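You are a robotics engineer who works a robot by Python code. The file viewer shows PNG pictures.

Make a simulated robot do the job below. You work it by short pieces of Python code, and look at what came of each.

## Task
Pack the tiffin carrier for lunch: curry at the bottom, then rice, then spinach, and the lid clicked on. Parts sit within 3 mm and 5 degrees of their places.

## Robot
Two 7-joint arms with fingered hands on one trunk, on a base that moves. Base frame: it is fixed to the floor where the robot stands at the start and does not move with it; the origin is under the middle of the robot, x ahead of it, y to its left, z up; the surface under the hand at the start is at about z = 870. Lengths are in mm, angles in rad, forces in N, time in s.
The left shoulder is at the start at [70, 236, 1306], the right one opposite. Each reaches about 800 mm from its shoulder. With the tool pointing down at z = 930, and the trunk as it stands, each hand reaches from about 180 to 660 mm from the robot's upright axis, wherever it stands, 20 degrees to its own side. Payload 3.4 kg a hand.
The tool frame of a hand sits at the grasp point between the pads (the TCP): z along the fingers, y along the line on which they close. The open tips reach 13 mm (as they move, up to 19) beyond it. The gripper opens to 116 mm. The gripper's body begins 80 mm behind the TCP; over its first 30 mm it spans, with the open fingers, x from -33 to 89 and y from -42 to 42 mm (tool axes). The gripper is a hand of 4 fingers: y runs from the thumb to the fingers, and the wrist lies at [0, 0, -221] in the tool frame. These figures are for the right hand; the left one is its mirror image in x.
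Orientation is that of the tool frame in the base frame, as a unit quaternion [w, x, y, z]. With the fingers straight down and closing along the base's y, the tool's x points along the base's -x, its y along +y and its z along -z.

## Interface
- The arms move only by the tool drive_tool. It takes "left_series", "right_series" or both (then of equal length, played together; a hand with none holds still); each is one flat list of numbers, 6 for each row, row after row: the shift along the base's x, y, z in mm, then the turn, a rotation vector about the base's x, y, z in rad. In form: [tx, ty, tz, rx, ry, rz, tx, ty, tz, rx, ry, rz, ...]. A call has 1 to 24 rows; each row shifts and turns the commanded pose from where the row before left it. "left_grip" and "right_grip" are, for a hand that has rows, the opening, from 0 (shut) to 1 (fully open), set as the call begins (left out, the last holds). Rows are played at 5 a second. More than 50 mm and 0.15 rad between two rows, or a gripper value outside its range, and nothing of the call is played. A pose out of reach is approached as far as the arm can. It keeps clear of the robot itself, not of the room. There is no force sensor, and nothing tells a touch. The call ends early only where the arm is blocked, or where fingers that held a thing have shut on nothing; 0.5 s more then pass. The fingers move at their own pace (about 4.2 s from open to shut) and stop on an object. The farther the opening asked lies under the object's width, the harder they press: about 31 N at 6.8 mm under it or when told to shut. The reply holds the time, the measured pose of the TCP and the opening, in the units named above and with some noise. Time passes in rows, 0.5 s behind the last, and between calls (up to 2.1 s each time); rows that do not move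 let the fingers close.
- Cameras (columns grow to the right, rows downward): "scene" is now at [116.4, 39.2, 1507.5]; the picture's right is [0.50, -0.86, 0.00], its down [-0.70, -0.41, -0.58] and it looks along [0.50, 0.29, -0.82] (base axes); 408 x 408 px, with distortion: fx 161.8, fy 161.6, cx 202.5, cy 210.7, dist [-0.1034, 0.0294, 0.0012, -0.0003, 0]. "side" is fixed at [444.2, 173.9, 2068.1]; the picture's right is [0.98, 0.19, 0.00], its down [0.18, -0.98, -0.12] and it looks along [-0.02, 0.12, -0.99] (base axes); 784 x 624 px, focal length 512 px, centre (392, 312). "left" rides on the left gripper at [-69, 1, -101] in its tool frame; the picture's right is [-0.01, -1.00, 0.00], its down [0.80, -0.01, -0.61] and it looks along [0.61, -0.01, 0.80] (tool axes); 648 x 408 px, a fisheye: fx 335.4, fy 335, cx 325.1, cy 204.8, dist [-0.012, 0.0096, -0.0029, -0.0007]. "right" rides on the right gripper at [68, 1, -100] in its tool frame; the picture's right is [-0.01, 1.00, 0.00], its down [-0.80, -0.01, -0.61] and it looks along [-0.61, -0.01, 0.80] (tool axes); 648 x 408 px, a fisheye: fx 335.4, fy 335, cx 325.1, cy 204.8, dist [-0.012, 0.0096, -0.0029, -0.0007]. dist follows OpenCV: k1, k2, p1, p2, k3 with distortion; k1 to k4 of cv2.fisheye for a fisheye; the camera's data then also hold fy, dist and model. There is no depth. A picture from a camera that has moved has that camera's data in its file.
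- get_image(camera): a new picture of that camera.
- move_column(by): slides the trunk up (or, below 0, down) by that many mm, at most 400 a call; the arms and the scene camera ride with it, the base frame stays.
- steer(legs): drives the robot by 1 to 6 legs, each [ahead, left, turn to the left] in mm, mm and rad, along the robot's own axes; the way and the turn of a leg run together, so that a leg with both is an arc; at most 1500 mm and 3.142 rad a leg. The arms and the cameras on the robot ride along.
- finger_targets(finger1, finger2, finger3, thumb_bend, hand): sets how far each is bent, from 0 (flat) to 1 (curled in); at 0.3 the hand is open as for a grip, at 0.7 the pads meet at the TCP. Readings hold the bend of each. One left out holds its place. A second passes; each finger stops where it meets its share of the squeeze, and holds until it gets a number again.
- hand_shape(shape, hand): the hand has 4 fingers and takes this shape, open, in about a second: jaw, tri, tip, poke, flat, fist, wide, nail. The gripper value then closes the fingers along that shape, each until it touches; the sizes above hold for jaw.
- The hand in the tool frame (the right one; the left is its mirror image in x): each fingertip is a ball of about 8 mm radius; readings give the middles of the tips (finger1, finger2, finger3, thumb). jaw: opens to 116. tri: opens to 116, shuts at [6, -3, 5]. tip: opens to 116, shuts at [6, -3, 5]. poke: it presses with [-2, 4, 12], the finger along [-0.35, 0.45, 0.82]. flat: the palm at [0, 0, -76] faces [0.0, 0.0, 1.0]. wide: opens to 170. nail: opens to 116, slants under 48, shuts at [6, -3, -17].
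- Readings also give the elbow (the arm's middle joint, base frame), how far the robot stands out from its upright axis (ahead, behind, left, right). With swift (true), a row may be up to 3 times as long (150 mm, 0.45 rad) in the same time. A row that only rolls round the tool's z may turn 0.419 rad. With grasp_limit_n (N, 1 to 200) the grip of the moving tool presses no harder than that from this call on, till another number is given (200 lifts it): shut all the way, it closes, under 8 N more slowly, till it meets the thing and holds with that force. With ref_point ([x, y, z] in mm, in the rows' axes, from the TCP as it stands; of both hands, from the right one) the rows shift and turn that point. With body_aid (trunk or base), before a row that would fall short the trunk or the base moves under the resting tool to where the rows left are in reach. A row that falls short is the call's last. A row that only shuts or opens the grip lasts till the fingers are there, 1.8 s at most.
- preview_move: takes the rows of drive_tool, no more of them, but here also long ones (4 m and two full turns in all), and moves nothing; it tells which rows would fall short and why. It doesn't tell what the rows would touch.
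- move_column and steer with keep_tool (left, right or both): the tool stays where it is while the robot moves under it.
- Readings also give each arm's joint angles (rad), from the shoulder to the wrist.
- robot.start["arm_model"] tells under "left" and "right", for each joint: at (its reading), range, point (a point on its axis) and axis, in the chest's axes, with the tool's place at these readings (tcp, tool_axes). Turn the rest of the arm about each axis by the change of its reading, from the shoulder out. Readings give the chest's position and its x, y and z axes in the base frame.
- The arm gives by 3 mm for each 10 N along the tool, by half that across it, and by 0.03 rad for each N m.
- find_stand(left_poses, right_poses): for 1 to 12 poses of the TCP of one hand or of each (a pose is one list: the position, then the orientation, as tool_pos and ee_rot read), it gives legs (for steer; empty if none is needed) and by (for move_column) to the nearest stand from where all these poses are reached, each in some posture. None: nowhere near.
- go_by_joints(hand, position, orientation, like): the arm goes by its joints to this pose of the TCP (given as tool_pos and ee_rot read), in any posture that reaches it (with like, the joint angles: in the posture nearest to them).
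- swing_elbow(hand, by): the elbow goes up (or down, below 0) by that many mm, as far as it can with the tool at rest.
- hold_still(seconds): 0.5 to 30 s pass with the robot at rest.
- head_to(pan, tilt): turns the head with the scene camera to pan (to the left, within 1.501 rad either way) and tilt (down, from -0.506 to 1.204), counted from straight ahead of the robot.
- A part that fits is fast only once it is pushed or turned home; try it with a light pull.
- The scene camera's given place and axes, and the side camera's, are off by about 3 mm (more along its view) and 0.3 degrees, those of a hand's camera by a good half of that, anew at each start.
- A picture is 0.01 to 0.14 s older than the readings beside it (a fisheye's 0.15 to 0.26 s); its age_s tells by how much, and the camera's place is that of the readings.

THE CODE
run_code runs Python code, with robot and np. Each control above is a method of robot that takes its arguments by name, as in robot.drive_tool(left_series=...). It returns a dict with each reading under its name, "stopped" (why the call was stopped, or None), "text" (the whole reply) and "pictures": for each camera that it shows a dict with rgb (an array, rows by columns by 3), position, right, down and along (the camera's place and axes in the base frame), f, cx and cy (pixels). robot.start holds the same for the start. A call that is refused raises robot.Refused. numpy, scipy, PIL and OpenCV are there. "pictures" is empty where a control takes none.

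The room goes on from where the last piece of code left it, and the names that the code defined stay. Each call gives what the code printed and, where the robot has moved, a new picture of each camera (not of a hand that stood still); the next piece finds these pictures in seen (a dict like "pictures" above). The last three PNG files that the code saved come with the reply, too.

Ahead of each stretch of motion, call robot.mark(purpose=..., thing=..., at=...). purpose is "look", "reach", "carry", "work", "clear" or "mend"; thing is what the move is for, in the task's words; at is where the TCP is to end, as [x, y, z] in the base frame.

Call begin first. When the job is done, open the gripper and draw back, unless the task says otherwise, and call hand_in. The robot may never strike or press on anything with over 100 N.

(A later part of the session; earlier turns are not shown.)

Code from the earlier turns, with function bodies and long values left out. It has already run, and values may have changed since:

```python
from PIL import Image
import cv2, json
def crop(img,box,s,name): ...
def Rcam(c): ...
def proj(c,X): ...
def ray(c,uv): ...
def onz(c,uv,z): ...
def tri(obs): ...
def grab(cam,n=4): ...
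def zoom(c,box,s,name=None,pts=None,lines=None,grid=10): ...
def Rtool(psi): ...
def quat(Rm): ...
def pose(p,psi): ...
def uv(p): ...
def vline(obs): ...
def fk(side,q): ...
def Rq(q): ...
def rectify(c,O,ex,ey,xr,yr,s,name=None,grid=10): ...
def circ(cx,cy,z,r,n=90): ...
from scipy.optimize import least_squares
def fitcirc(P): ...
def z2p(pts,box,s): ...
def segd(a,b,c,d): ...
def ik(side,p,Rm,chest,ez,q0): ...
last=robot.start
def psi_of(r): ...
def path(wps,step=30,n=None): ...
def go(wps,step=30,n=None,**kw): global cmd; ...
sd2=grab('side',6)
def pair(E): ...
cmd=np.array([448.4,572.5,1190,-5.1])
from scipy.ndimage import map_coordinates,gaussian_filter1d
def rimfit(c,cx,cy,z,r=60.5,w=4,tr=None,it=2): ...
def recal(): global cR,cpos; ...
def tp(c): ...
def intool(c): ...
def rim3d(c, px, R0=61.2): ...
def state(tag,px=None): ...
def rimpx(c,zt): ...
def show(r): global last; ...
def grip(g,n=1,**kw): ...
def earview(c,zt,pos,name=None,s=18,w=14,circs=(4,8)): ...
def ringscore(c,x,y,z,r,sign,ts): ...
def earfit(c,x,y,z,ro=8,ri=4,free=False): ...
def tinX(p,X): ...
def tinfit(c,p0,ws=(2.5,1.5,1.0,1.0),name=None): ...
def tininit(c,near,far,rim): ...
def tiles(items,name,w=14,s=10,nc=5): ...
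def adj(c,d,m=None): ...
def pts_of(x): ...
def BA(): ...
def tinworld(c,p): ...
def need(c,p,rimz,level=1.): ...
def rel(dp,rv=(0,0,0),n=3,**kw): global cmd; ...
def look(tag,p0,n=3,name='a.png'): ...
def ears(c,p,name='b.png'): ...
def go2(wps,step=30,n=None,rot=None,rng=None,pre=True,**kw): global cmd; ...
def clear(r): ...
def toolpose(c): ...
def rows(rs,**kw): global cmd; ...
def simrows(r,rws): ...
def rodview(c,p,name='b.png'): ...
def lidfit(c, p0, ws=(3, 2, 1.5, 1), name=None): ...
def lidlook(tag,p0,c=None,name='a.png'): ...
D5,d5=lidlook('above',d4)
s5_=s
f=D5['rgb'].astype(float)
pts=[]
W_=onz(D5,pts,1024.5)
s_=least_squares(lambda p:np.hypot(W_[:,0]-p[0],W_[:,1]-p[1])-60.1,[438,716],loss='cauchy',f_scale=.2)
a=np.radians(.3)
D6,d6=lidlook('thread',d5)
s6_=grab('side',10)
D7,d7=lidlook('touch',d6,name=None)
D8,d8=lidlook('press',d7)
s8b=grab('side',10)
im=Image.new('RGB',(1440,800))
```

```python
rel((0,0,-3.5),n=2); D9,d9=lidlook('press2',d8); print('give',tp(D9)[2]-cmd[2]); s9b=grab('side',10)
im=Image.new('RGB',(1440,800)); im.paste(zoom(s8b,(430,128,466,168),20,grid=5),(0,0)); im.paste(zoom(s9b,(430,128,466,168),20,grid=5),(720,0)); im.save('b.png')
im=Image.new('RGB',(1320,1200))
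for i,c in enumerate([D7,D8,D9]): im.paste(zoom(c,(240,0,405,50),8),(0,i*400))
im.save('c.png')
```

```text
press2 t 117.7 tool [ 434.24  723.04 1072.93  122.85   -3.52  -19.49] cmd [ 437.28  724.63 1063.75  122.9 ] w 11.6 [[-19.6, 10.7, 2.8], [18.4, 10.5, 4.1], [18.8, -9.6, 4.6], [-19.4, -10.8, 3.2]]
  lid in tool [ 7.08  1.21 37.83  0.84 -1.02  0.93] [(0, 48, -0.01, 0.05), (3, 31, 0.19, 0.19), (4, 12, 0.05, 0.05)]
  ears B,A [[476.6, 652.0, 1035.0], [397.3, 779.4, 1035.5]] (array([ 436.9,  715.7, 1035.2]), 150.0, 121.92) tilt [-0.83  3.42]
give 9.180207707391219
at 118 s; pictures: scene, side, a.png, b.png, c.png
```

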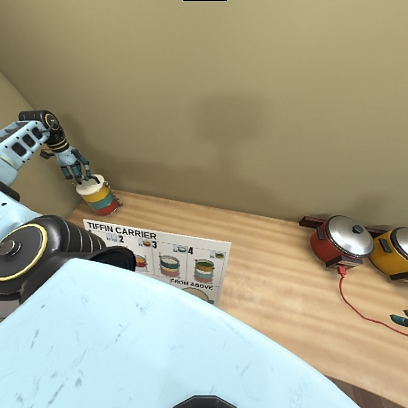

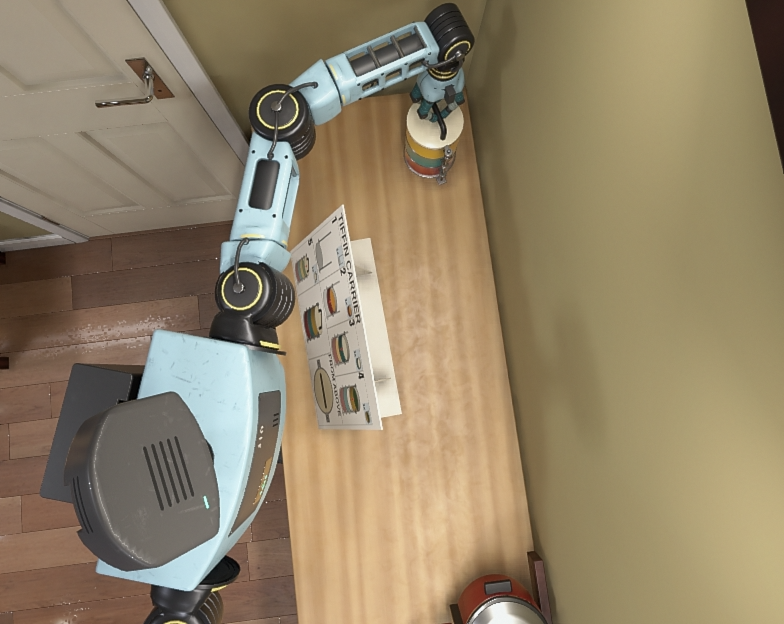

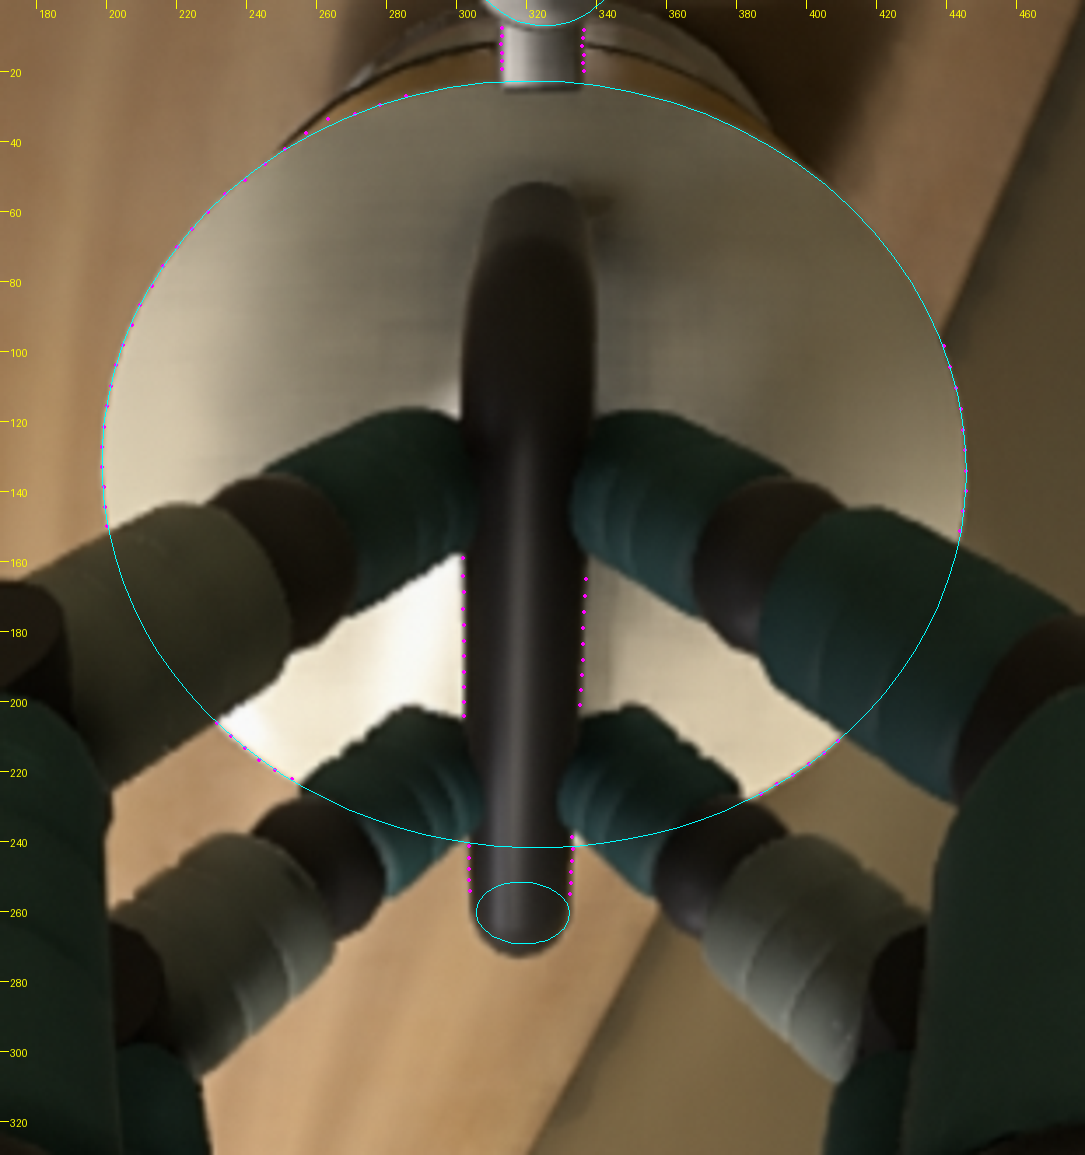

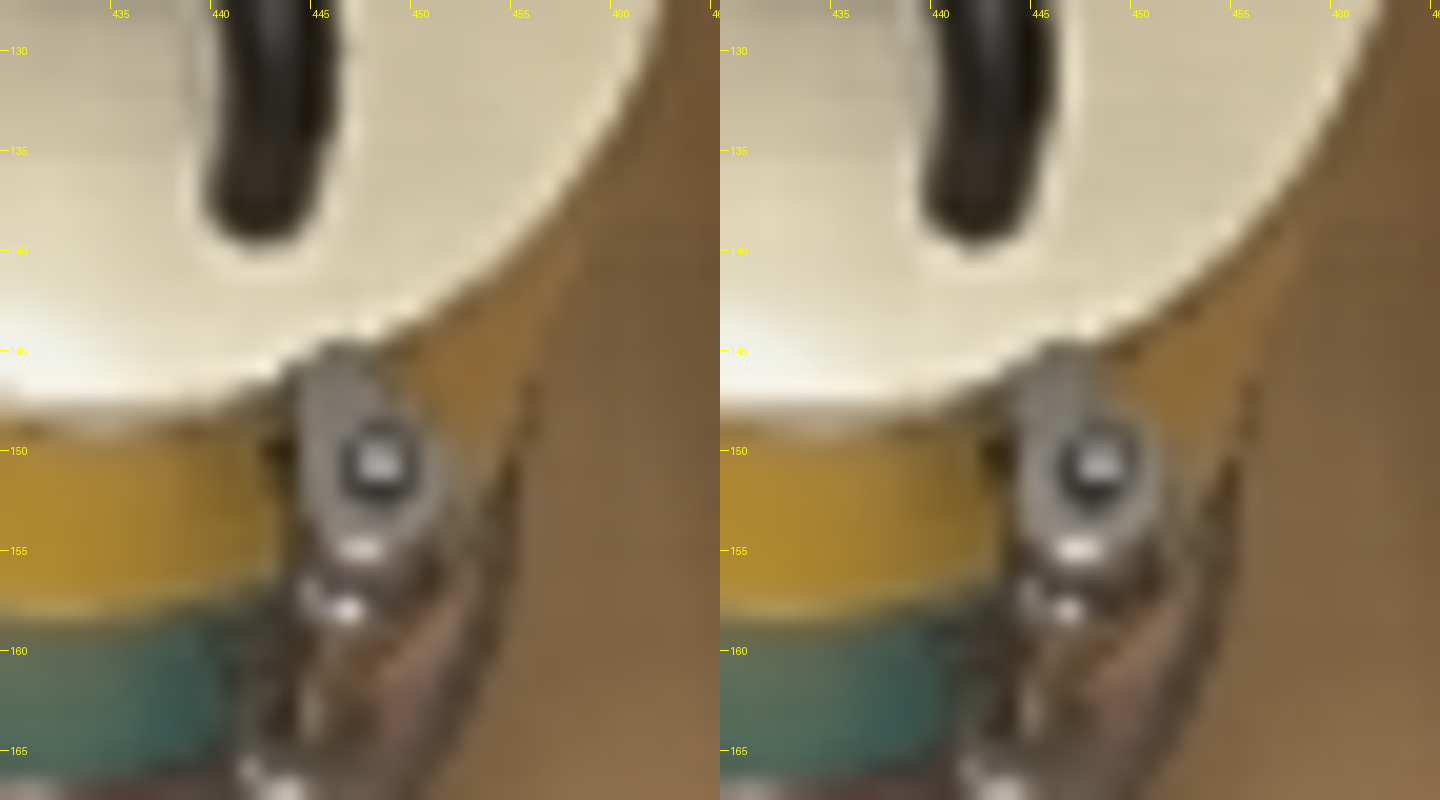

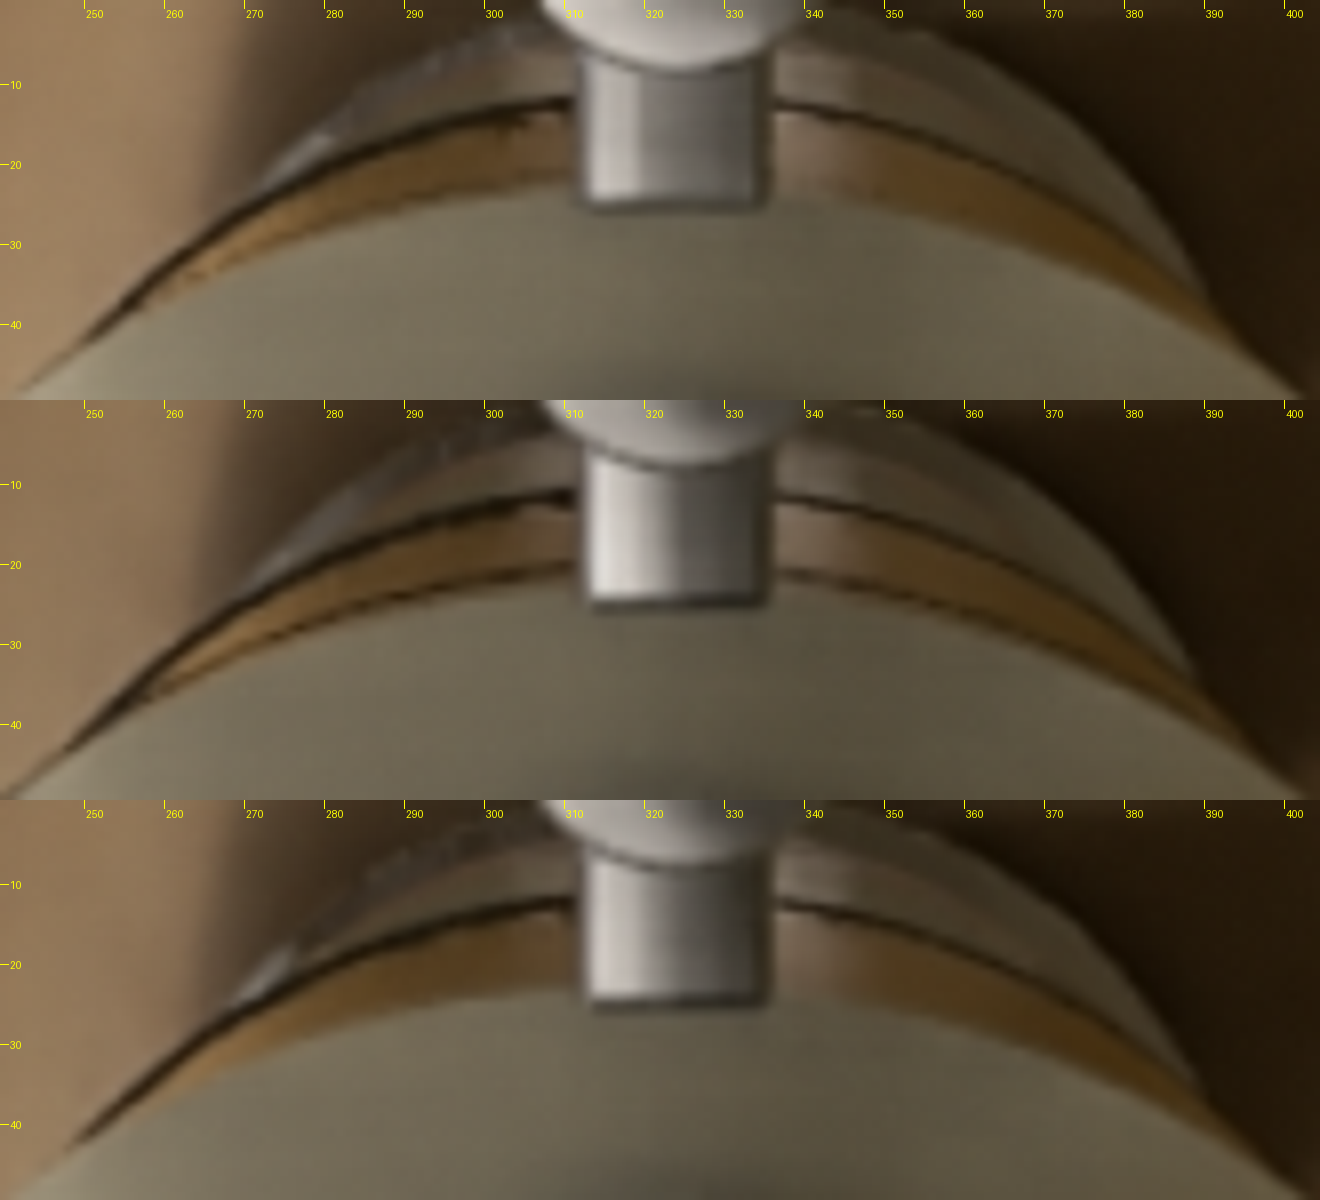

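```python
robot.mark(purpose='work',thing='lid',at=[435,724,1076])
rel((0,0,12.8),n=4); D10,d10=lidlook('pull',d9,name=None); print('give',tp(D10)[2]-cmd[2],last['left_tool_pos']); s10b=grab('side',10)
im=Image.new('RGB',(1440,1040)); im.paste(zoom(s9b,(420,125,465,190),16,grid=5),(0,0)); im.paste(zoom(s10b,(420,125,465,190),16,grid=5),(720,0)); im.save('b.png')
im=Image.new('RGB',(1320,800))
for i,c in enumerate([D9,D10]): im.paste(zoom(c,(240,0,405,50),8),(0,i*400))
im.save('c.png')
```

```text
pull t 118.8 tool [ 434.61  724.57 1075.5   122.8   -11.29  -23.8 ] cmd [ 437.28  724.63 1076.55  122.9 ] w 11.7 [[-19.0, 11.1, 3.9], [18.4, 10.5, 4.1], [18.8, -9.6, 4.6], [-18.8, -9.8, 3.4]]
  lid in tool [ 7.16  1.2  38.78  1.09 -0.73  1.  ] [(0, 51, -0.03, 0.08), (3, 30, 0.24, 0.24), (4, 11, -0.01, 0.1)]
  ears B,A [[476.6, 653.2, 1037.0], [397.5, 780.7, 1036.8]] (array([ 437. ,  717. , 1036.9]), 150.0, 121.79) tilt [-2.15 -2.75]
give -1.0442984648798301 [436.9, 724.4, 1073.5]
at 119 s; pictures: scene, side, b.png, c.png
```

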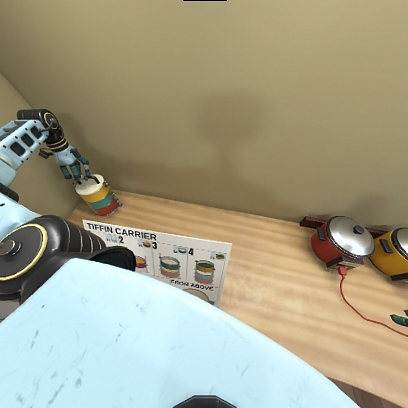

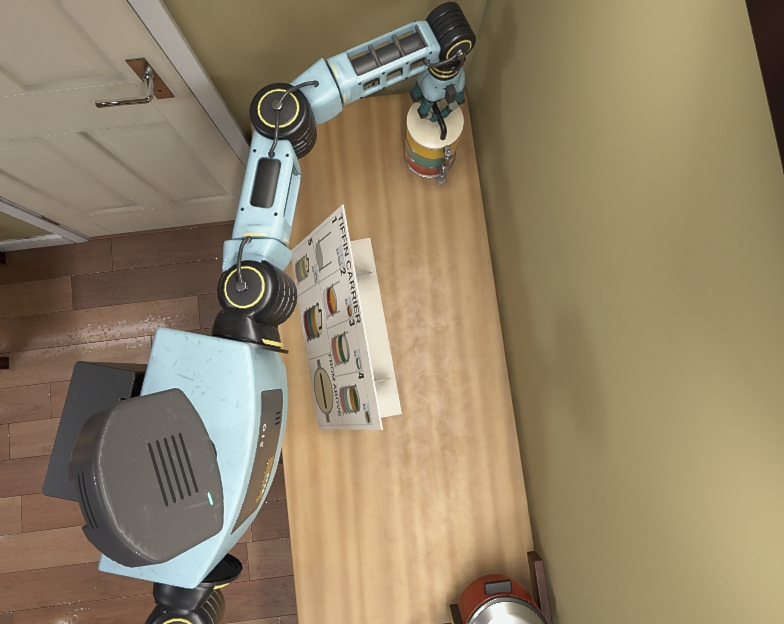

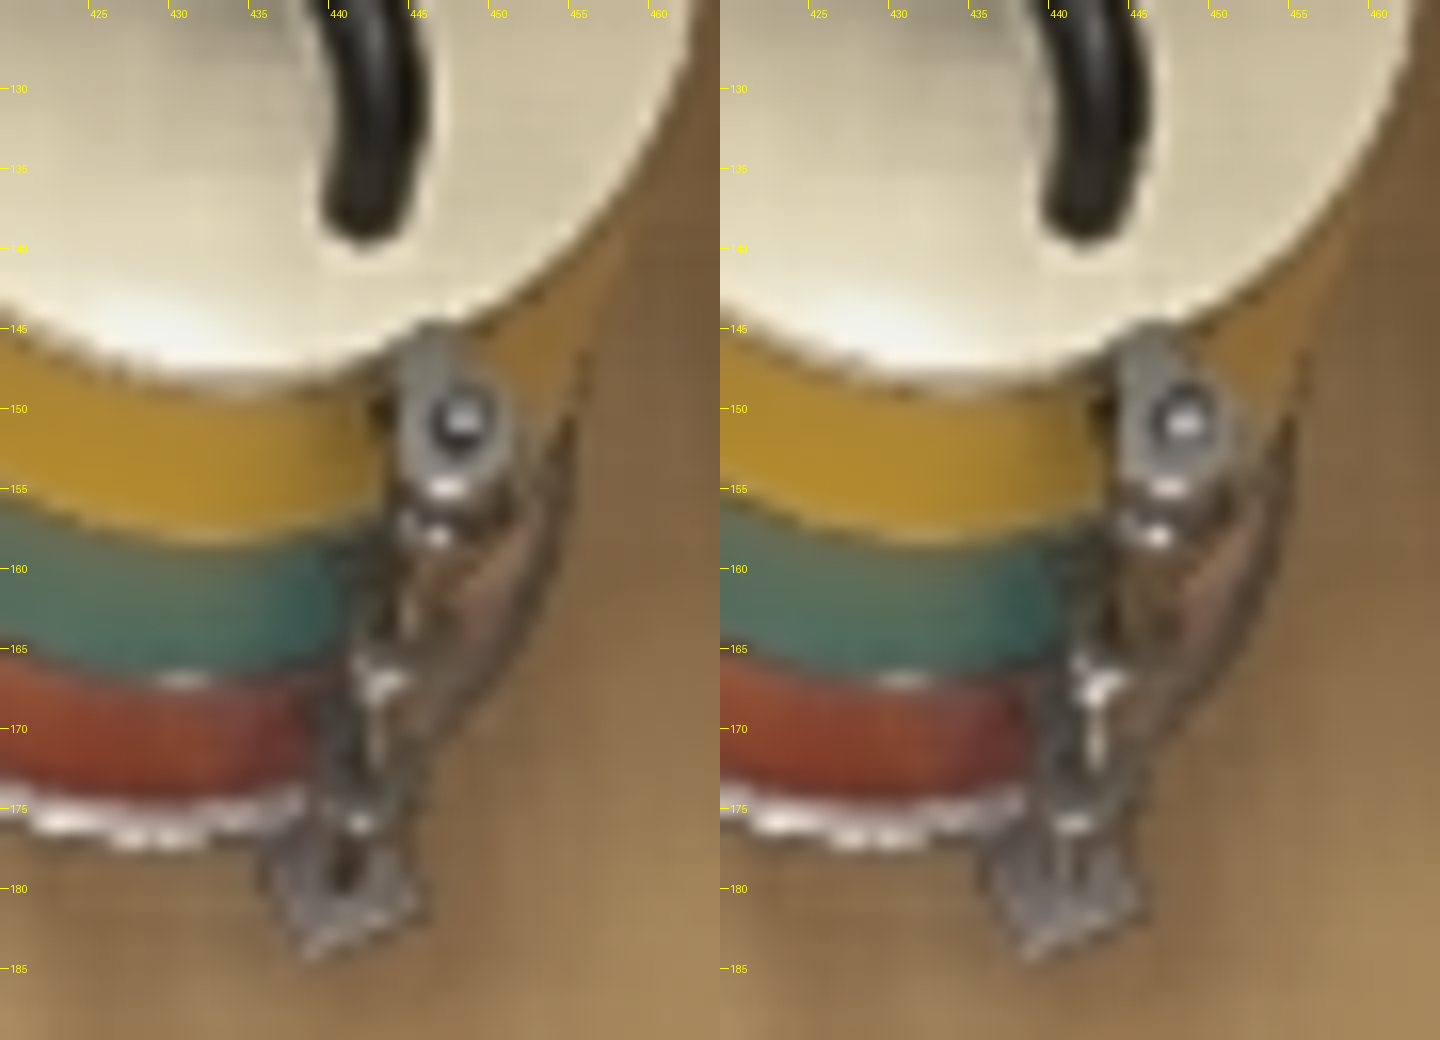

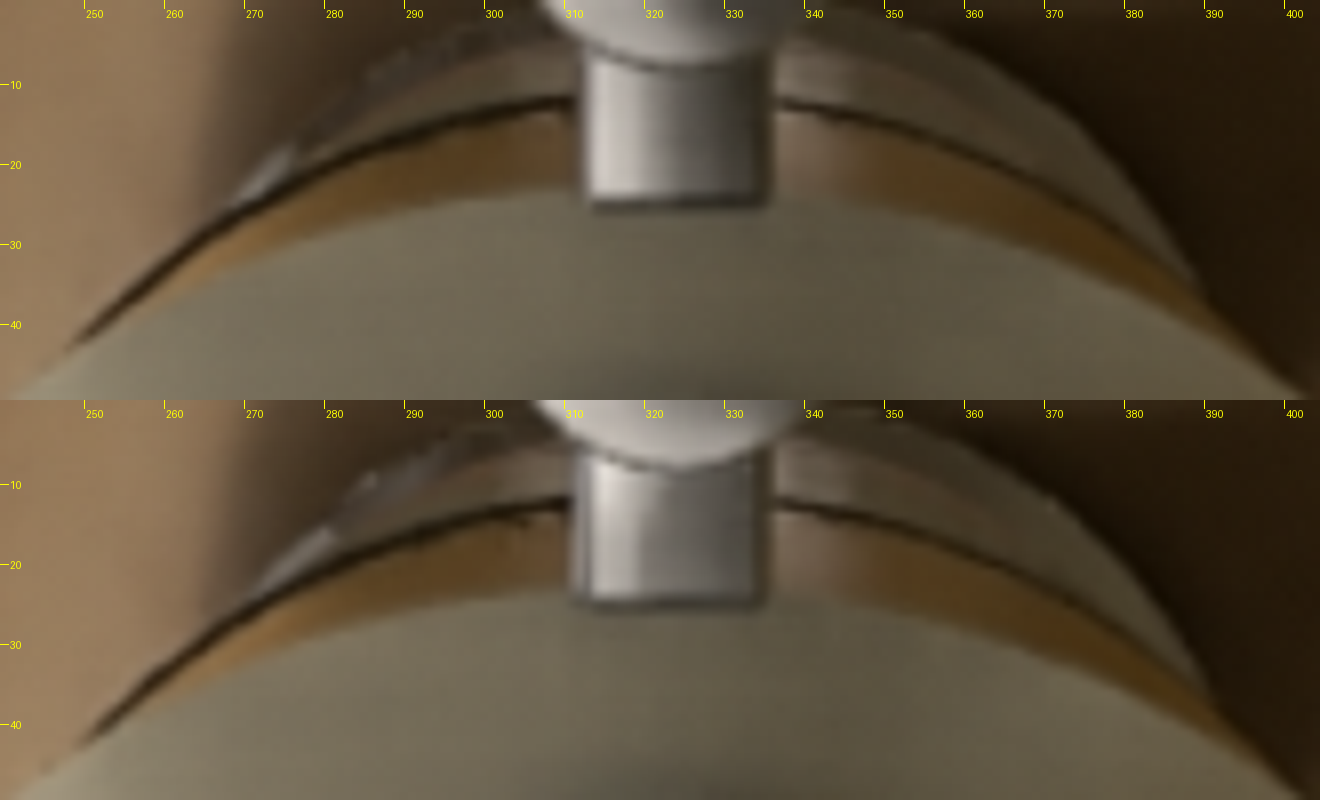

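```python
rel((0,0,4),n=2); D11,d11=lidlook('pull2',d10,name=None); print('give',tp(D11)[2]-cmd[2],last['left_tool_pos']); s11b=grab('side',12)
def shift(a,b,box):
    A=cv2.GaussianBlur(a['rgb'].astype(np.float32),(0,0),.8); B=cv2.GaussianBlur(b['rgb'].astype(np.float32),(0,0),.8)
    u,v=np.meshgrid(np.arange(box[0],box[2]),np.arange(box[1],box[3])); T_=A[v,u].reshape(-1,3)
    def res(p):
        S=np.stack([map_coordinates(B[box[1]-8:box[3]+8,box[0]-8:box[2]+8,i].astype(float),[v.ravel()-box[1]+8+p[1],u.ravel()-box[0]+8+p[0]],order=3) for i in range(3)],1); return (S*p[2:5]-T_).ravel()
    return least_squares(res,[0.01,0.01,1,1,1],loss='soft_l1',f_scale=5).x[:2]
for n,s in [('thread',s6_),('press',s8b),('pull',s10b),('pull2',s11b)]:
    print(n,'handle',shift(s9b,s,(436,128,450,143)),'lid edge',shift(s9b,s,(410,132,440,152)),'tins',shift(s9b,s,(408,153,440,170)),'plate',shift(s9b,s,(410,172,450,187)))
im=Image.new('RGB',(1440,1040)); im.paste(zoom(s9b,(420,125,465,190),16,grid=5),(0,0)); im.paste(zoom(s11b,(420,125,465,190),16,grid=5),(720,0)); im.save('b.png')
im=Image.new('RGB',(1320,800))
for i,c in enumerate([D10,D11]): im.paste(zoom(c,(240,0,405,50),8),(0,i*400))
im.save('c.png')
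```

```text
pull2 t 119.7 tool [ 435.01  724.9  1074.93  122.75  -11.82  -26.15] cmd [ 437.28  724.63 1080.55  122.9 ] w 11.6 [[-19.0, 11.1, 3.9], [18.4, 10.5, 4.1], [18.8, -9.6, 4.6], [-19.0, -10.8, 3.0]]
  lid in tool [ 7.25  1.22 39.22  1.29 -0.84  0.98] [(0, 55, -0.01, 0.06), (3, 30, 0.21, 0.21), (4, 12, 0.07, 0.07)]
  ears B,A [[476.9, 653.4, 1035.9], [398.0, 780.9, 1035.8]] (array([ 437.4,  717.1, 1035.9]), 150.0, 121.77) tilt [-0.76 -1.6 ]
give -5.621661756003732 [435.9, 723.8, 1073.8]
thread handle [ 0.3  -1.68] lid edge [ 0.04 -1.74] tins [-0.02 -0.  ] plate [0.06 0.02]
press handle [0.21 0.01] lid edge [ 0.15 -0.1 ] tins [ 0.02 -0.03] plate [ 0.03 -0.01]
pull handle [ 0.05 -0.01] lid edge [ 0.04 -0.06] tins [-0.   -0.03] plate [-0.04  0.  ]
pull2 handle [ 0.09 -0.7 ] lid edge [ 0.07 -0.86] tins [ 0.14 -0.7 ] plate [ 0.14 -0.59]
at 120 s; pictures: scene, side, b.png, c.png
```

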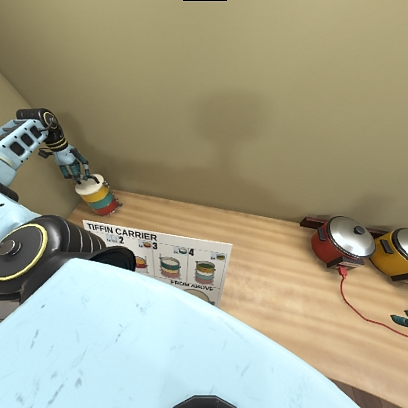

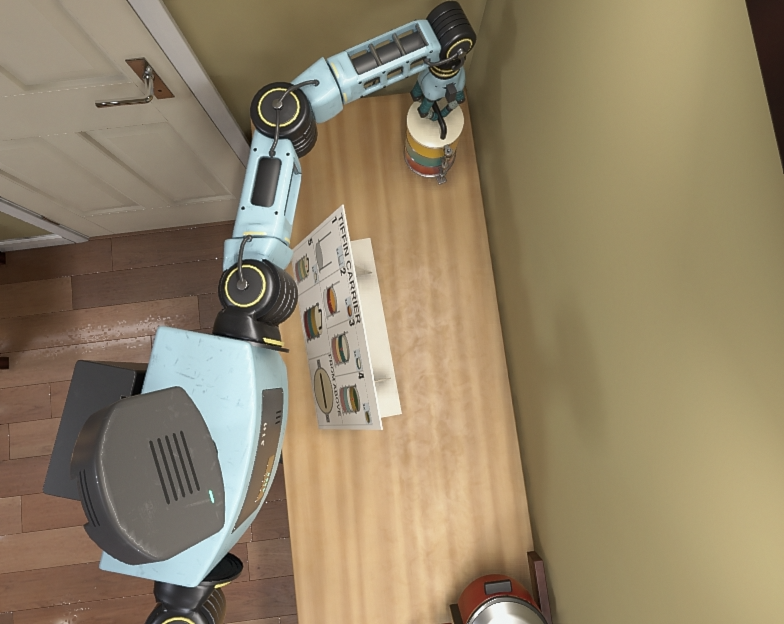

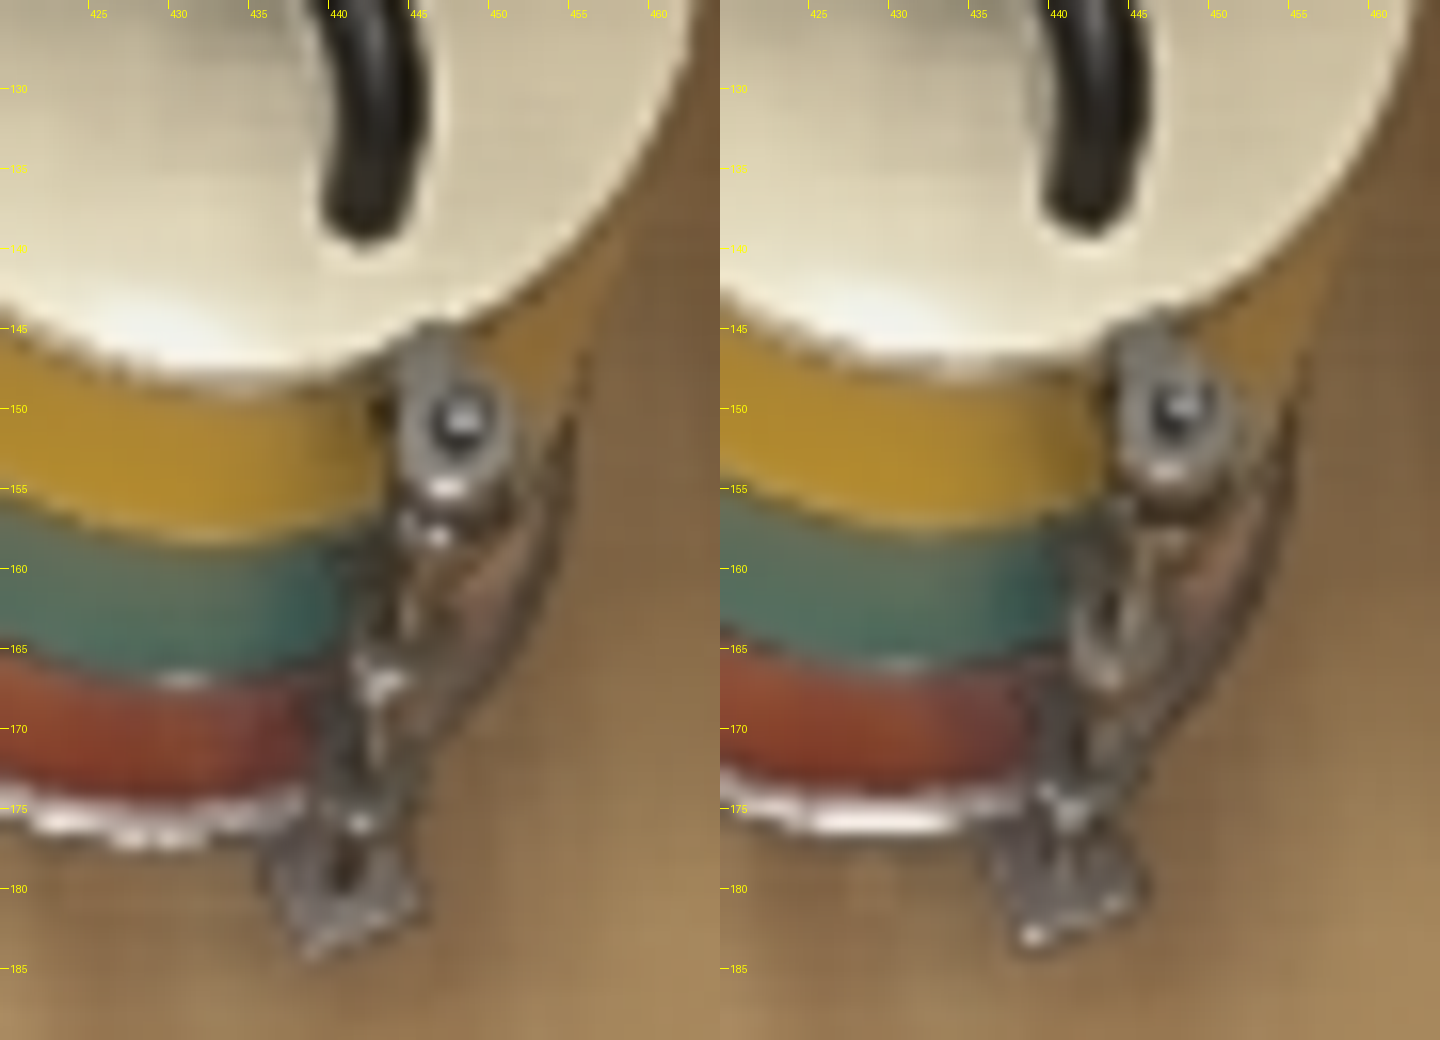

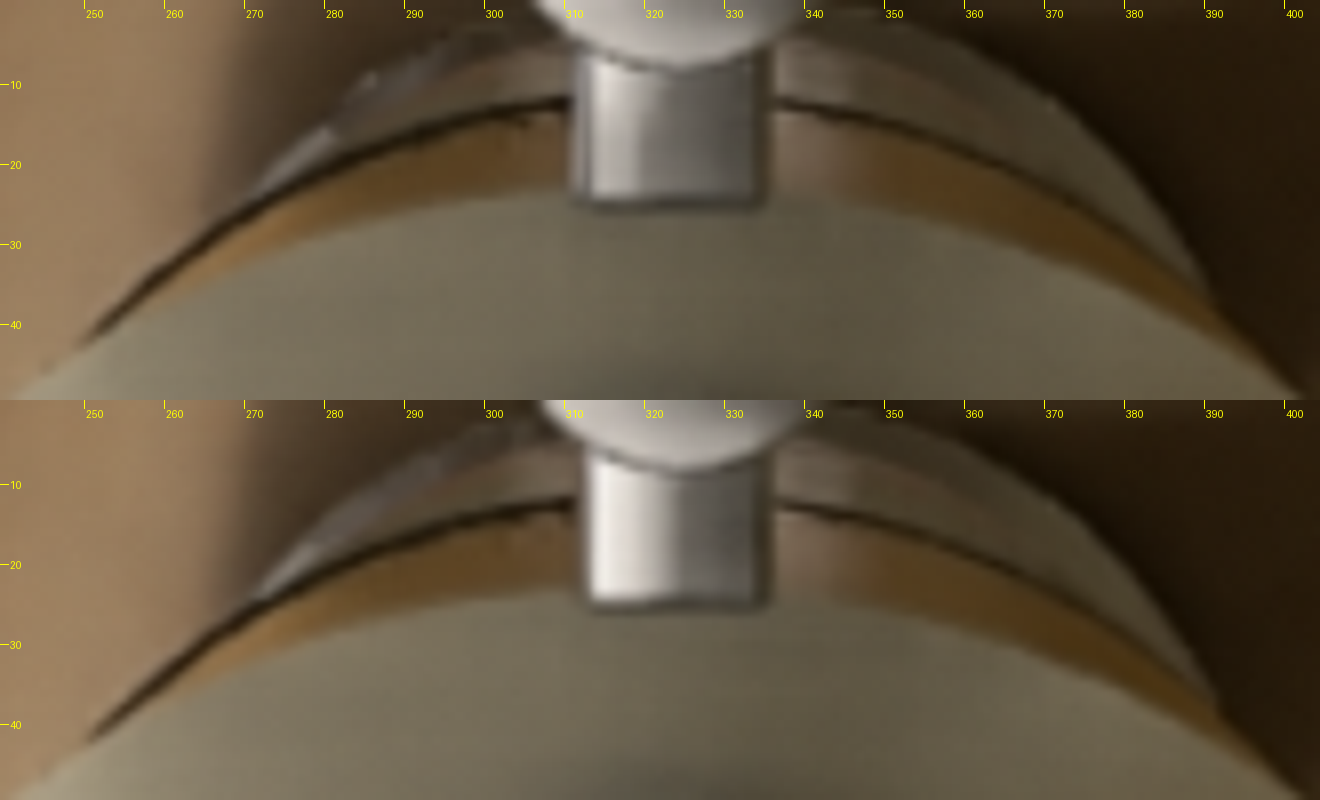

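```python
rel((0,0,-6.5),n=3); print(last['left_tool_pos'],cmd)
robot.mark(purpose='clear',thing='lid',at=[395,600,1175])
grip(0.3)
wp=[cmd+[0,-3,55,0],(395,600,1175,122.9)]; print(simrows(last,path([cmd]+wp))[-1])
go2(wp); print(clear(last),last['left_tool_pos'],last['left_width'])
sf=grab('side',8); cf=grab('scene',6)
print('card shift',shift(sd2,sf,(295,330,405,435)),'carrier',shift(s9b,sf,(408,153,440,170)),shift(s9b,sf,(410,132,440,152)))
zoom(sf,(390,75,480,195),9,'a.png'); zoom(cf,(70,160,135,225),14,'b.png')
```

```text
[436.3, 725.3, 1074.0] [ 437.28  724.63 1074.05  122.9 ]
[   1.86    2.05   -1.45    1.83   -1.59    1.98    0.34 1281.14  209.09
  210.07]
elbow [115.2, 505.7, 1313.8] [1.569, 2.082, -1.29, 1.833, -1.482, 1.852, 0.34] [158.2, 18.5, 1306.3]
card: upper 219 fore 232 [394.7, 599.1, 1174.7] 50.9
card shift [ 0. -0.] carrier [ 0.43 -0.62] [0.83 0.38]
at 124 s; pictures: scene, left, side, a.png, b.png
```

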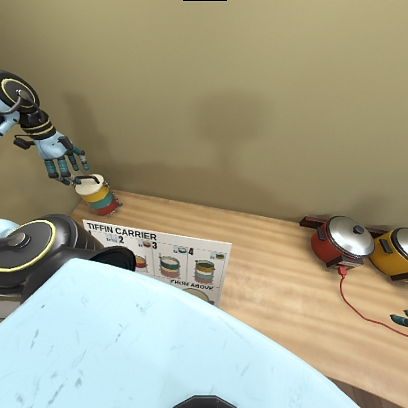

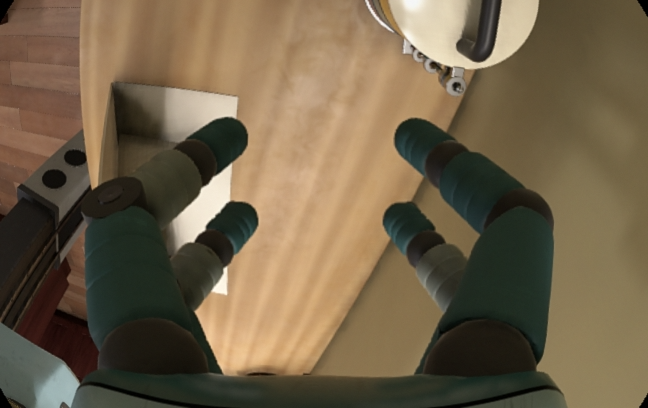

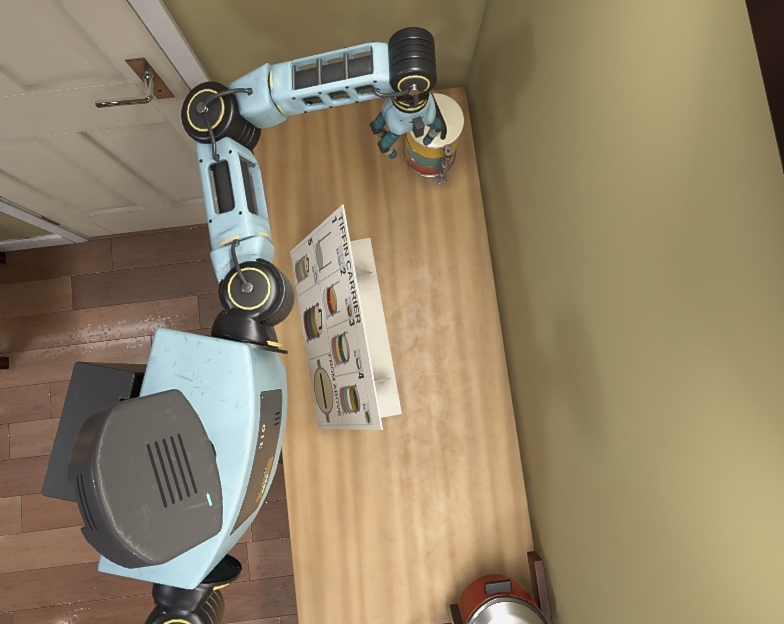

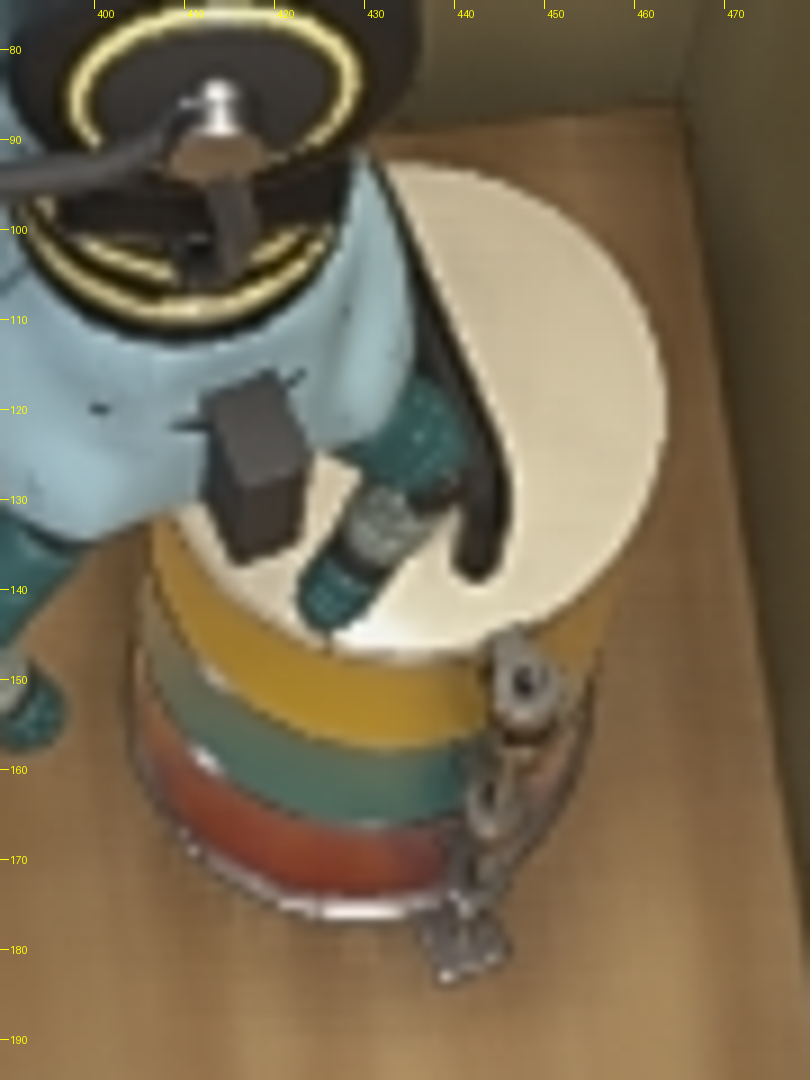

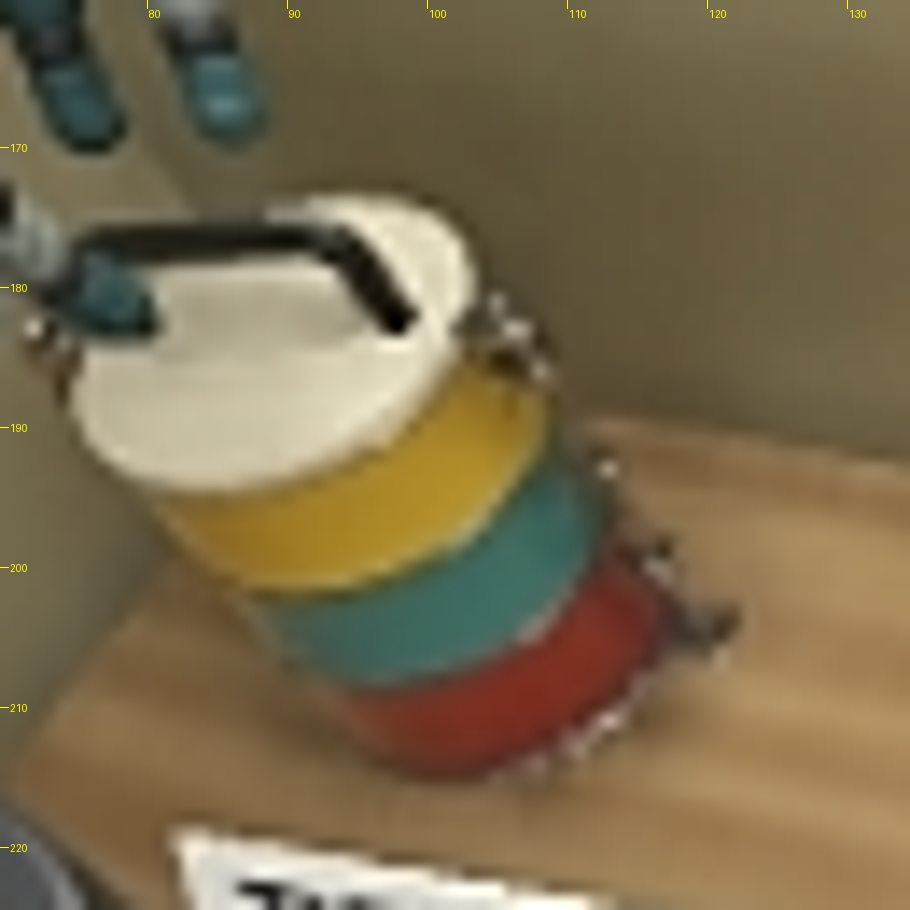

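Request:
hand_in()

```text
Handed in.
```

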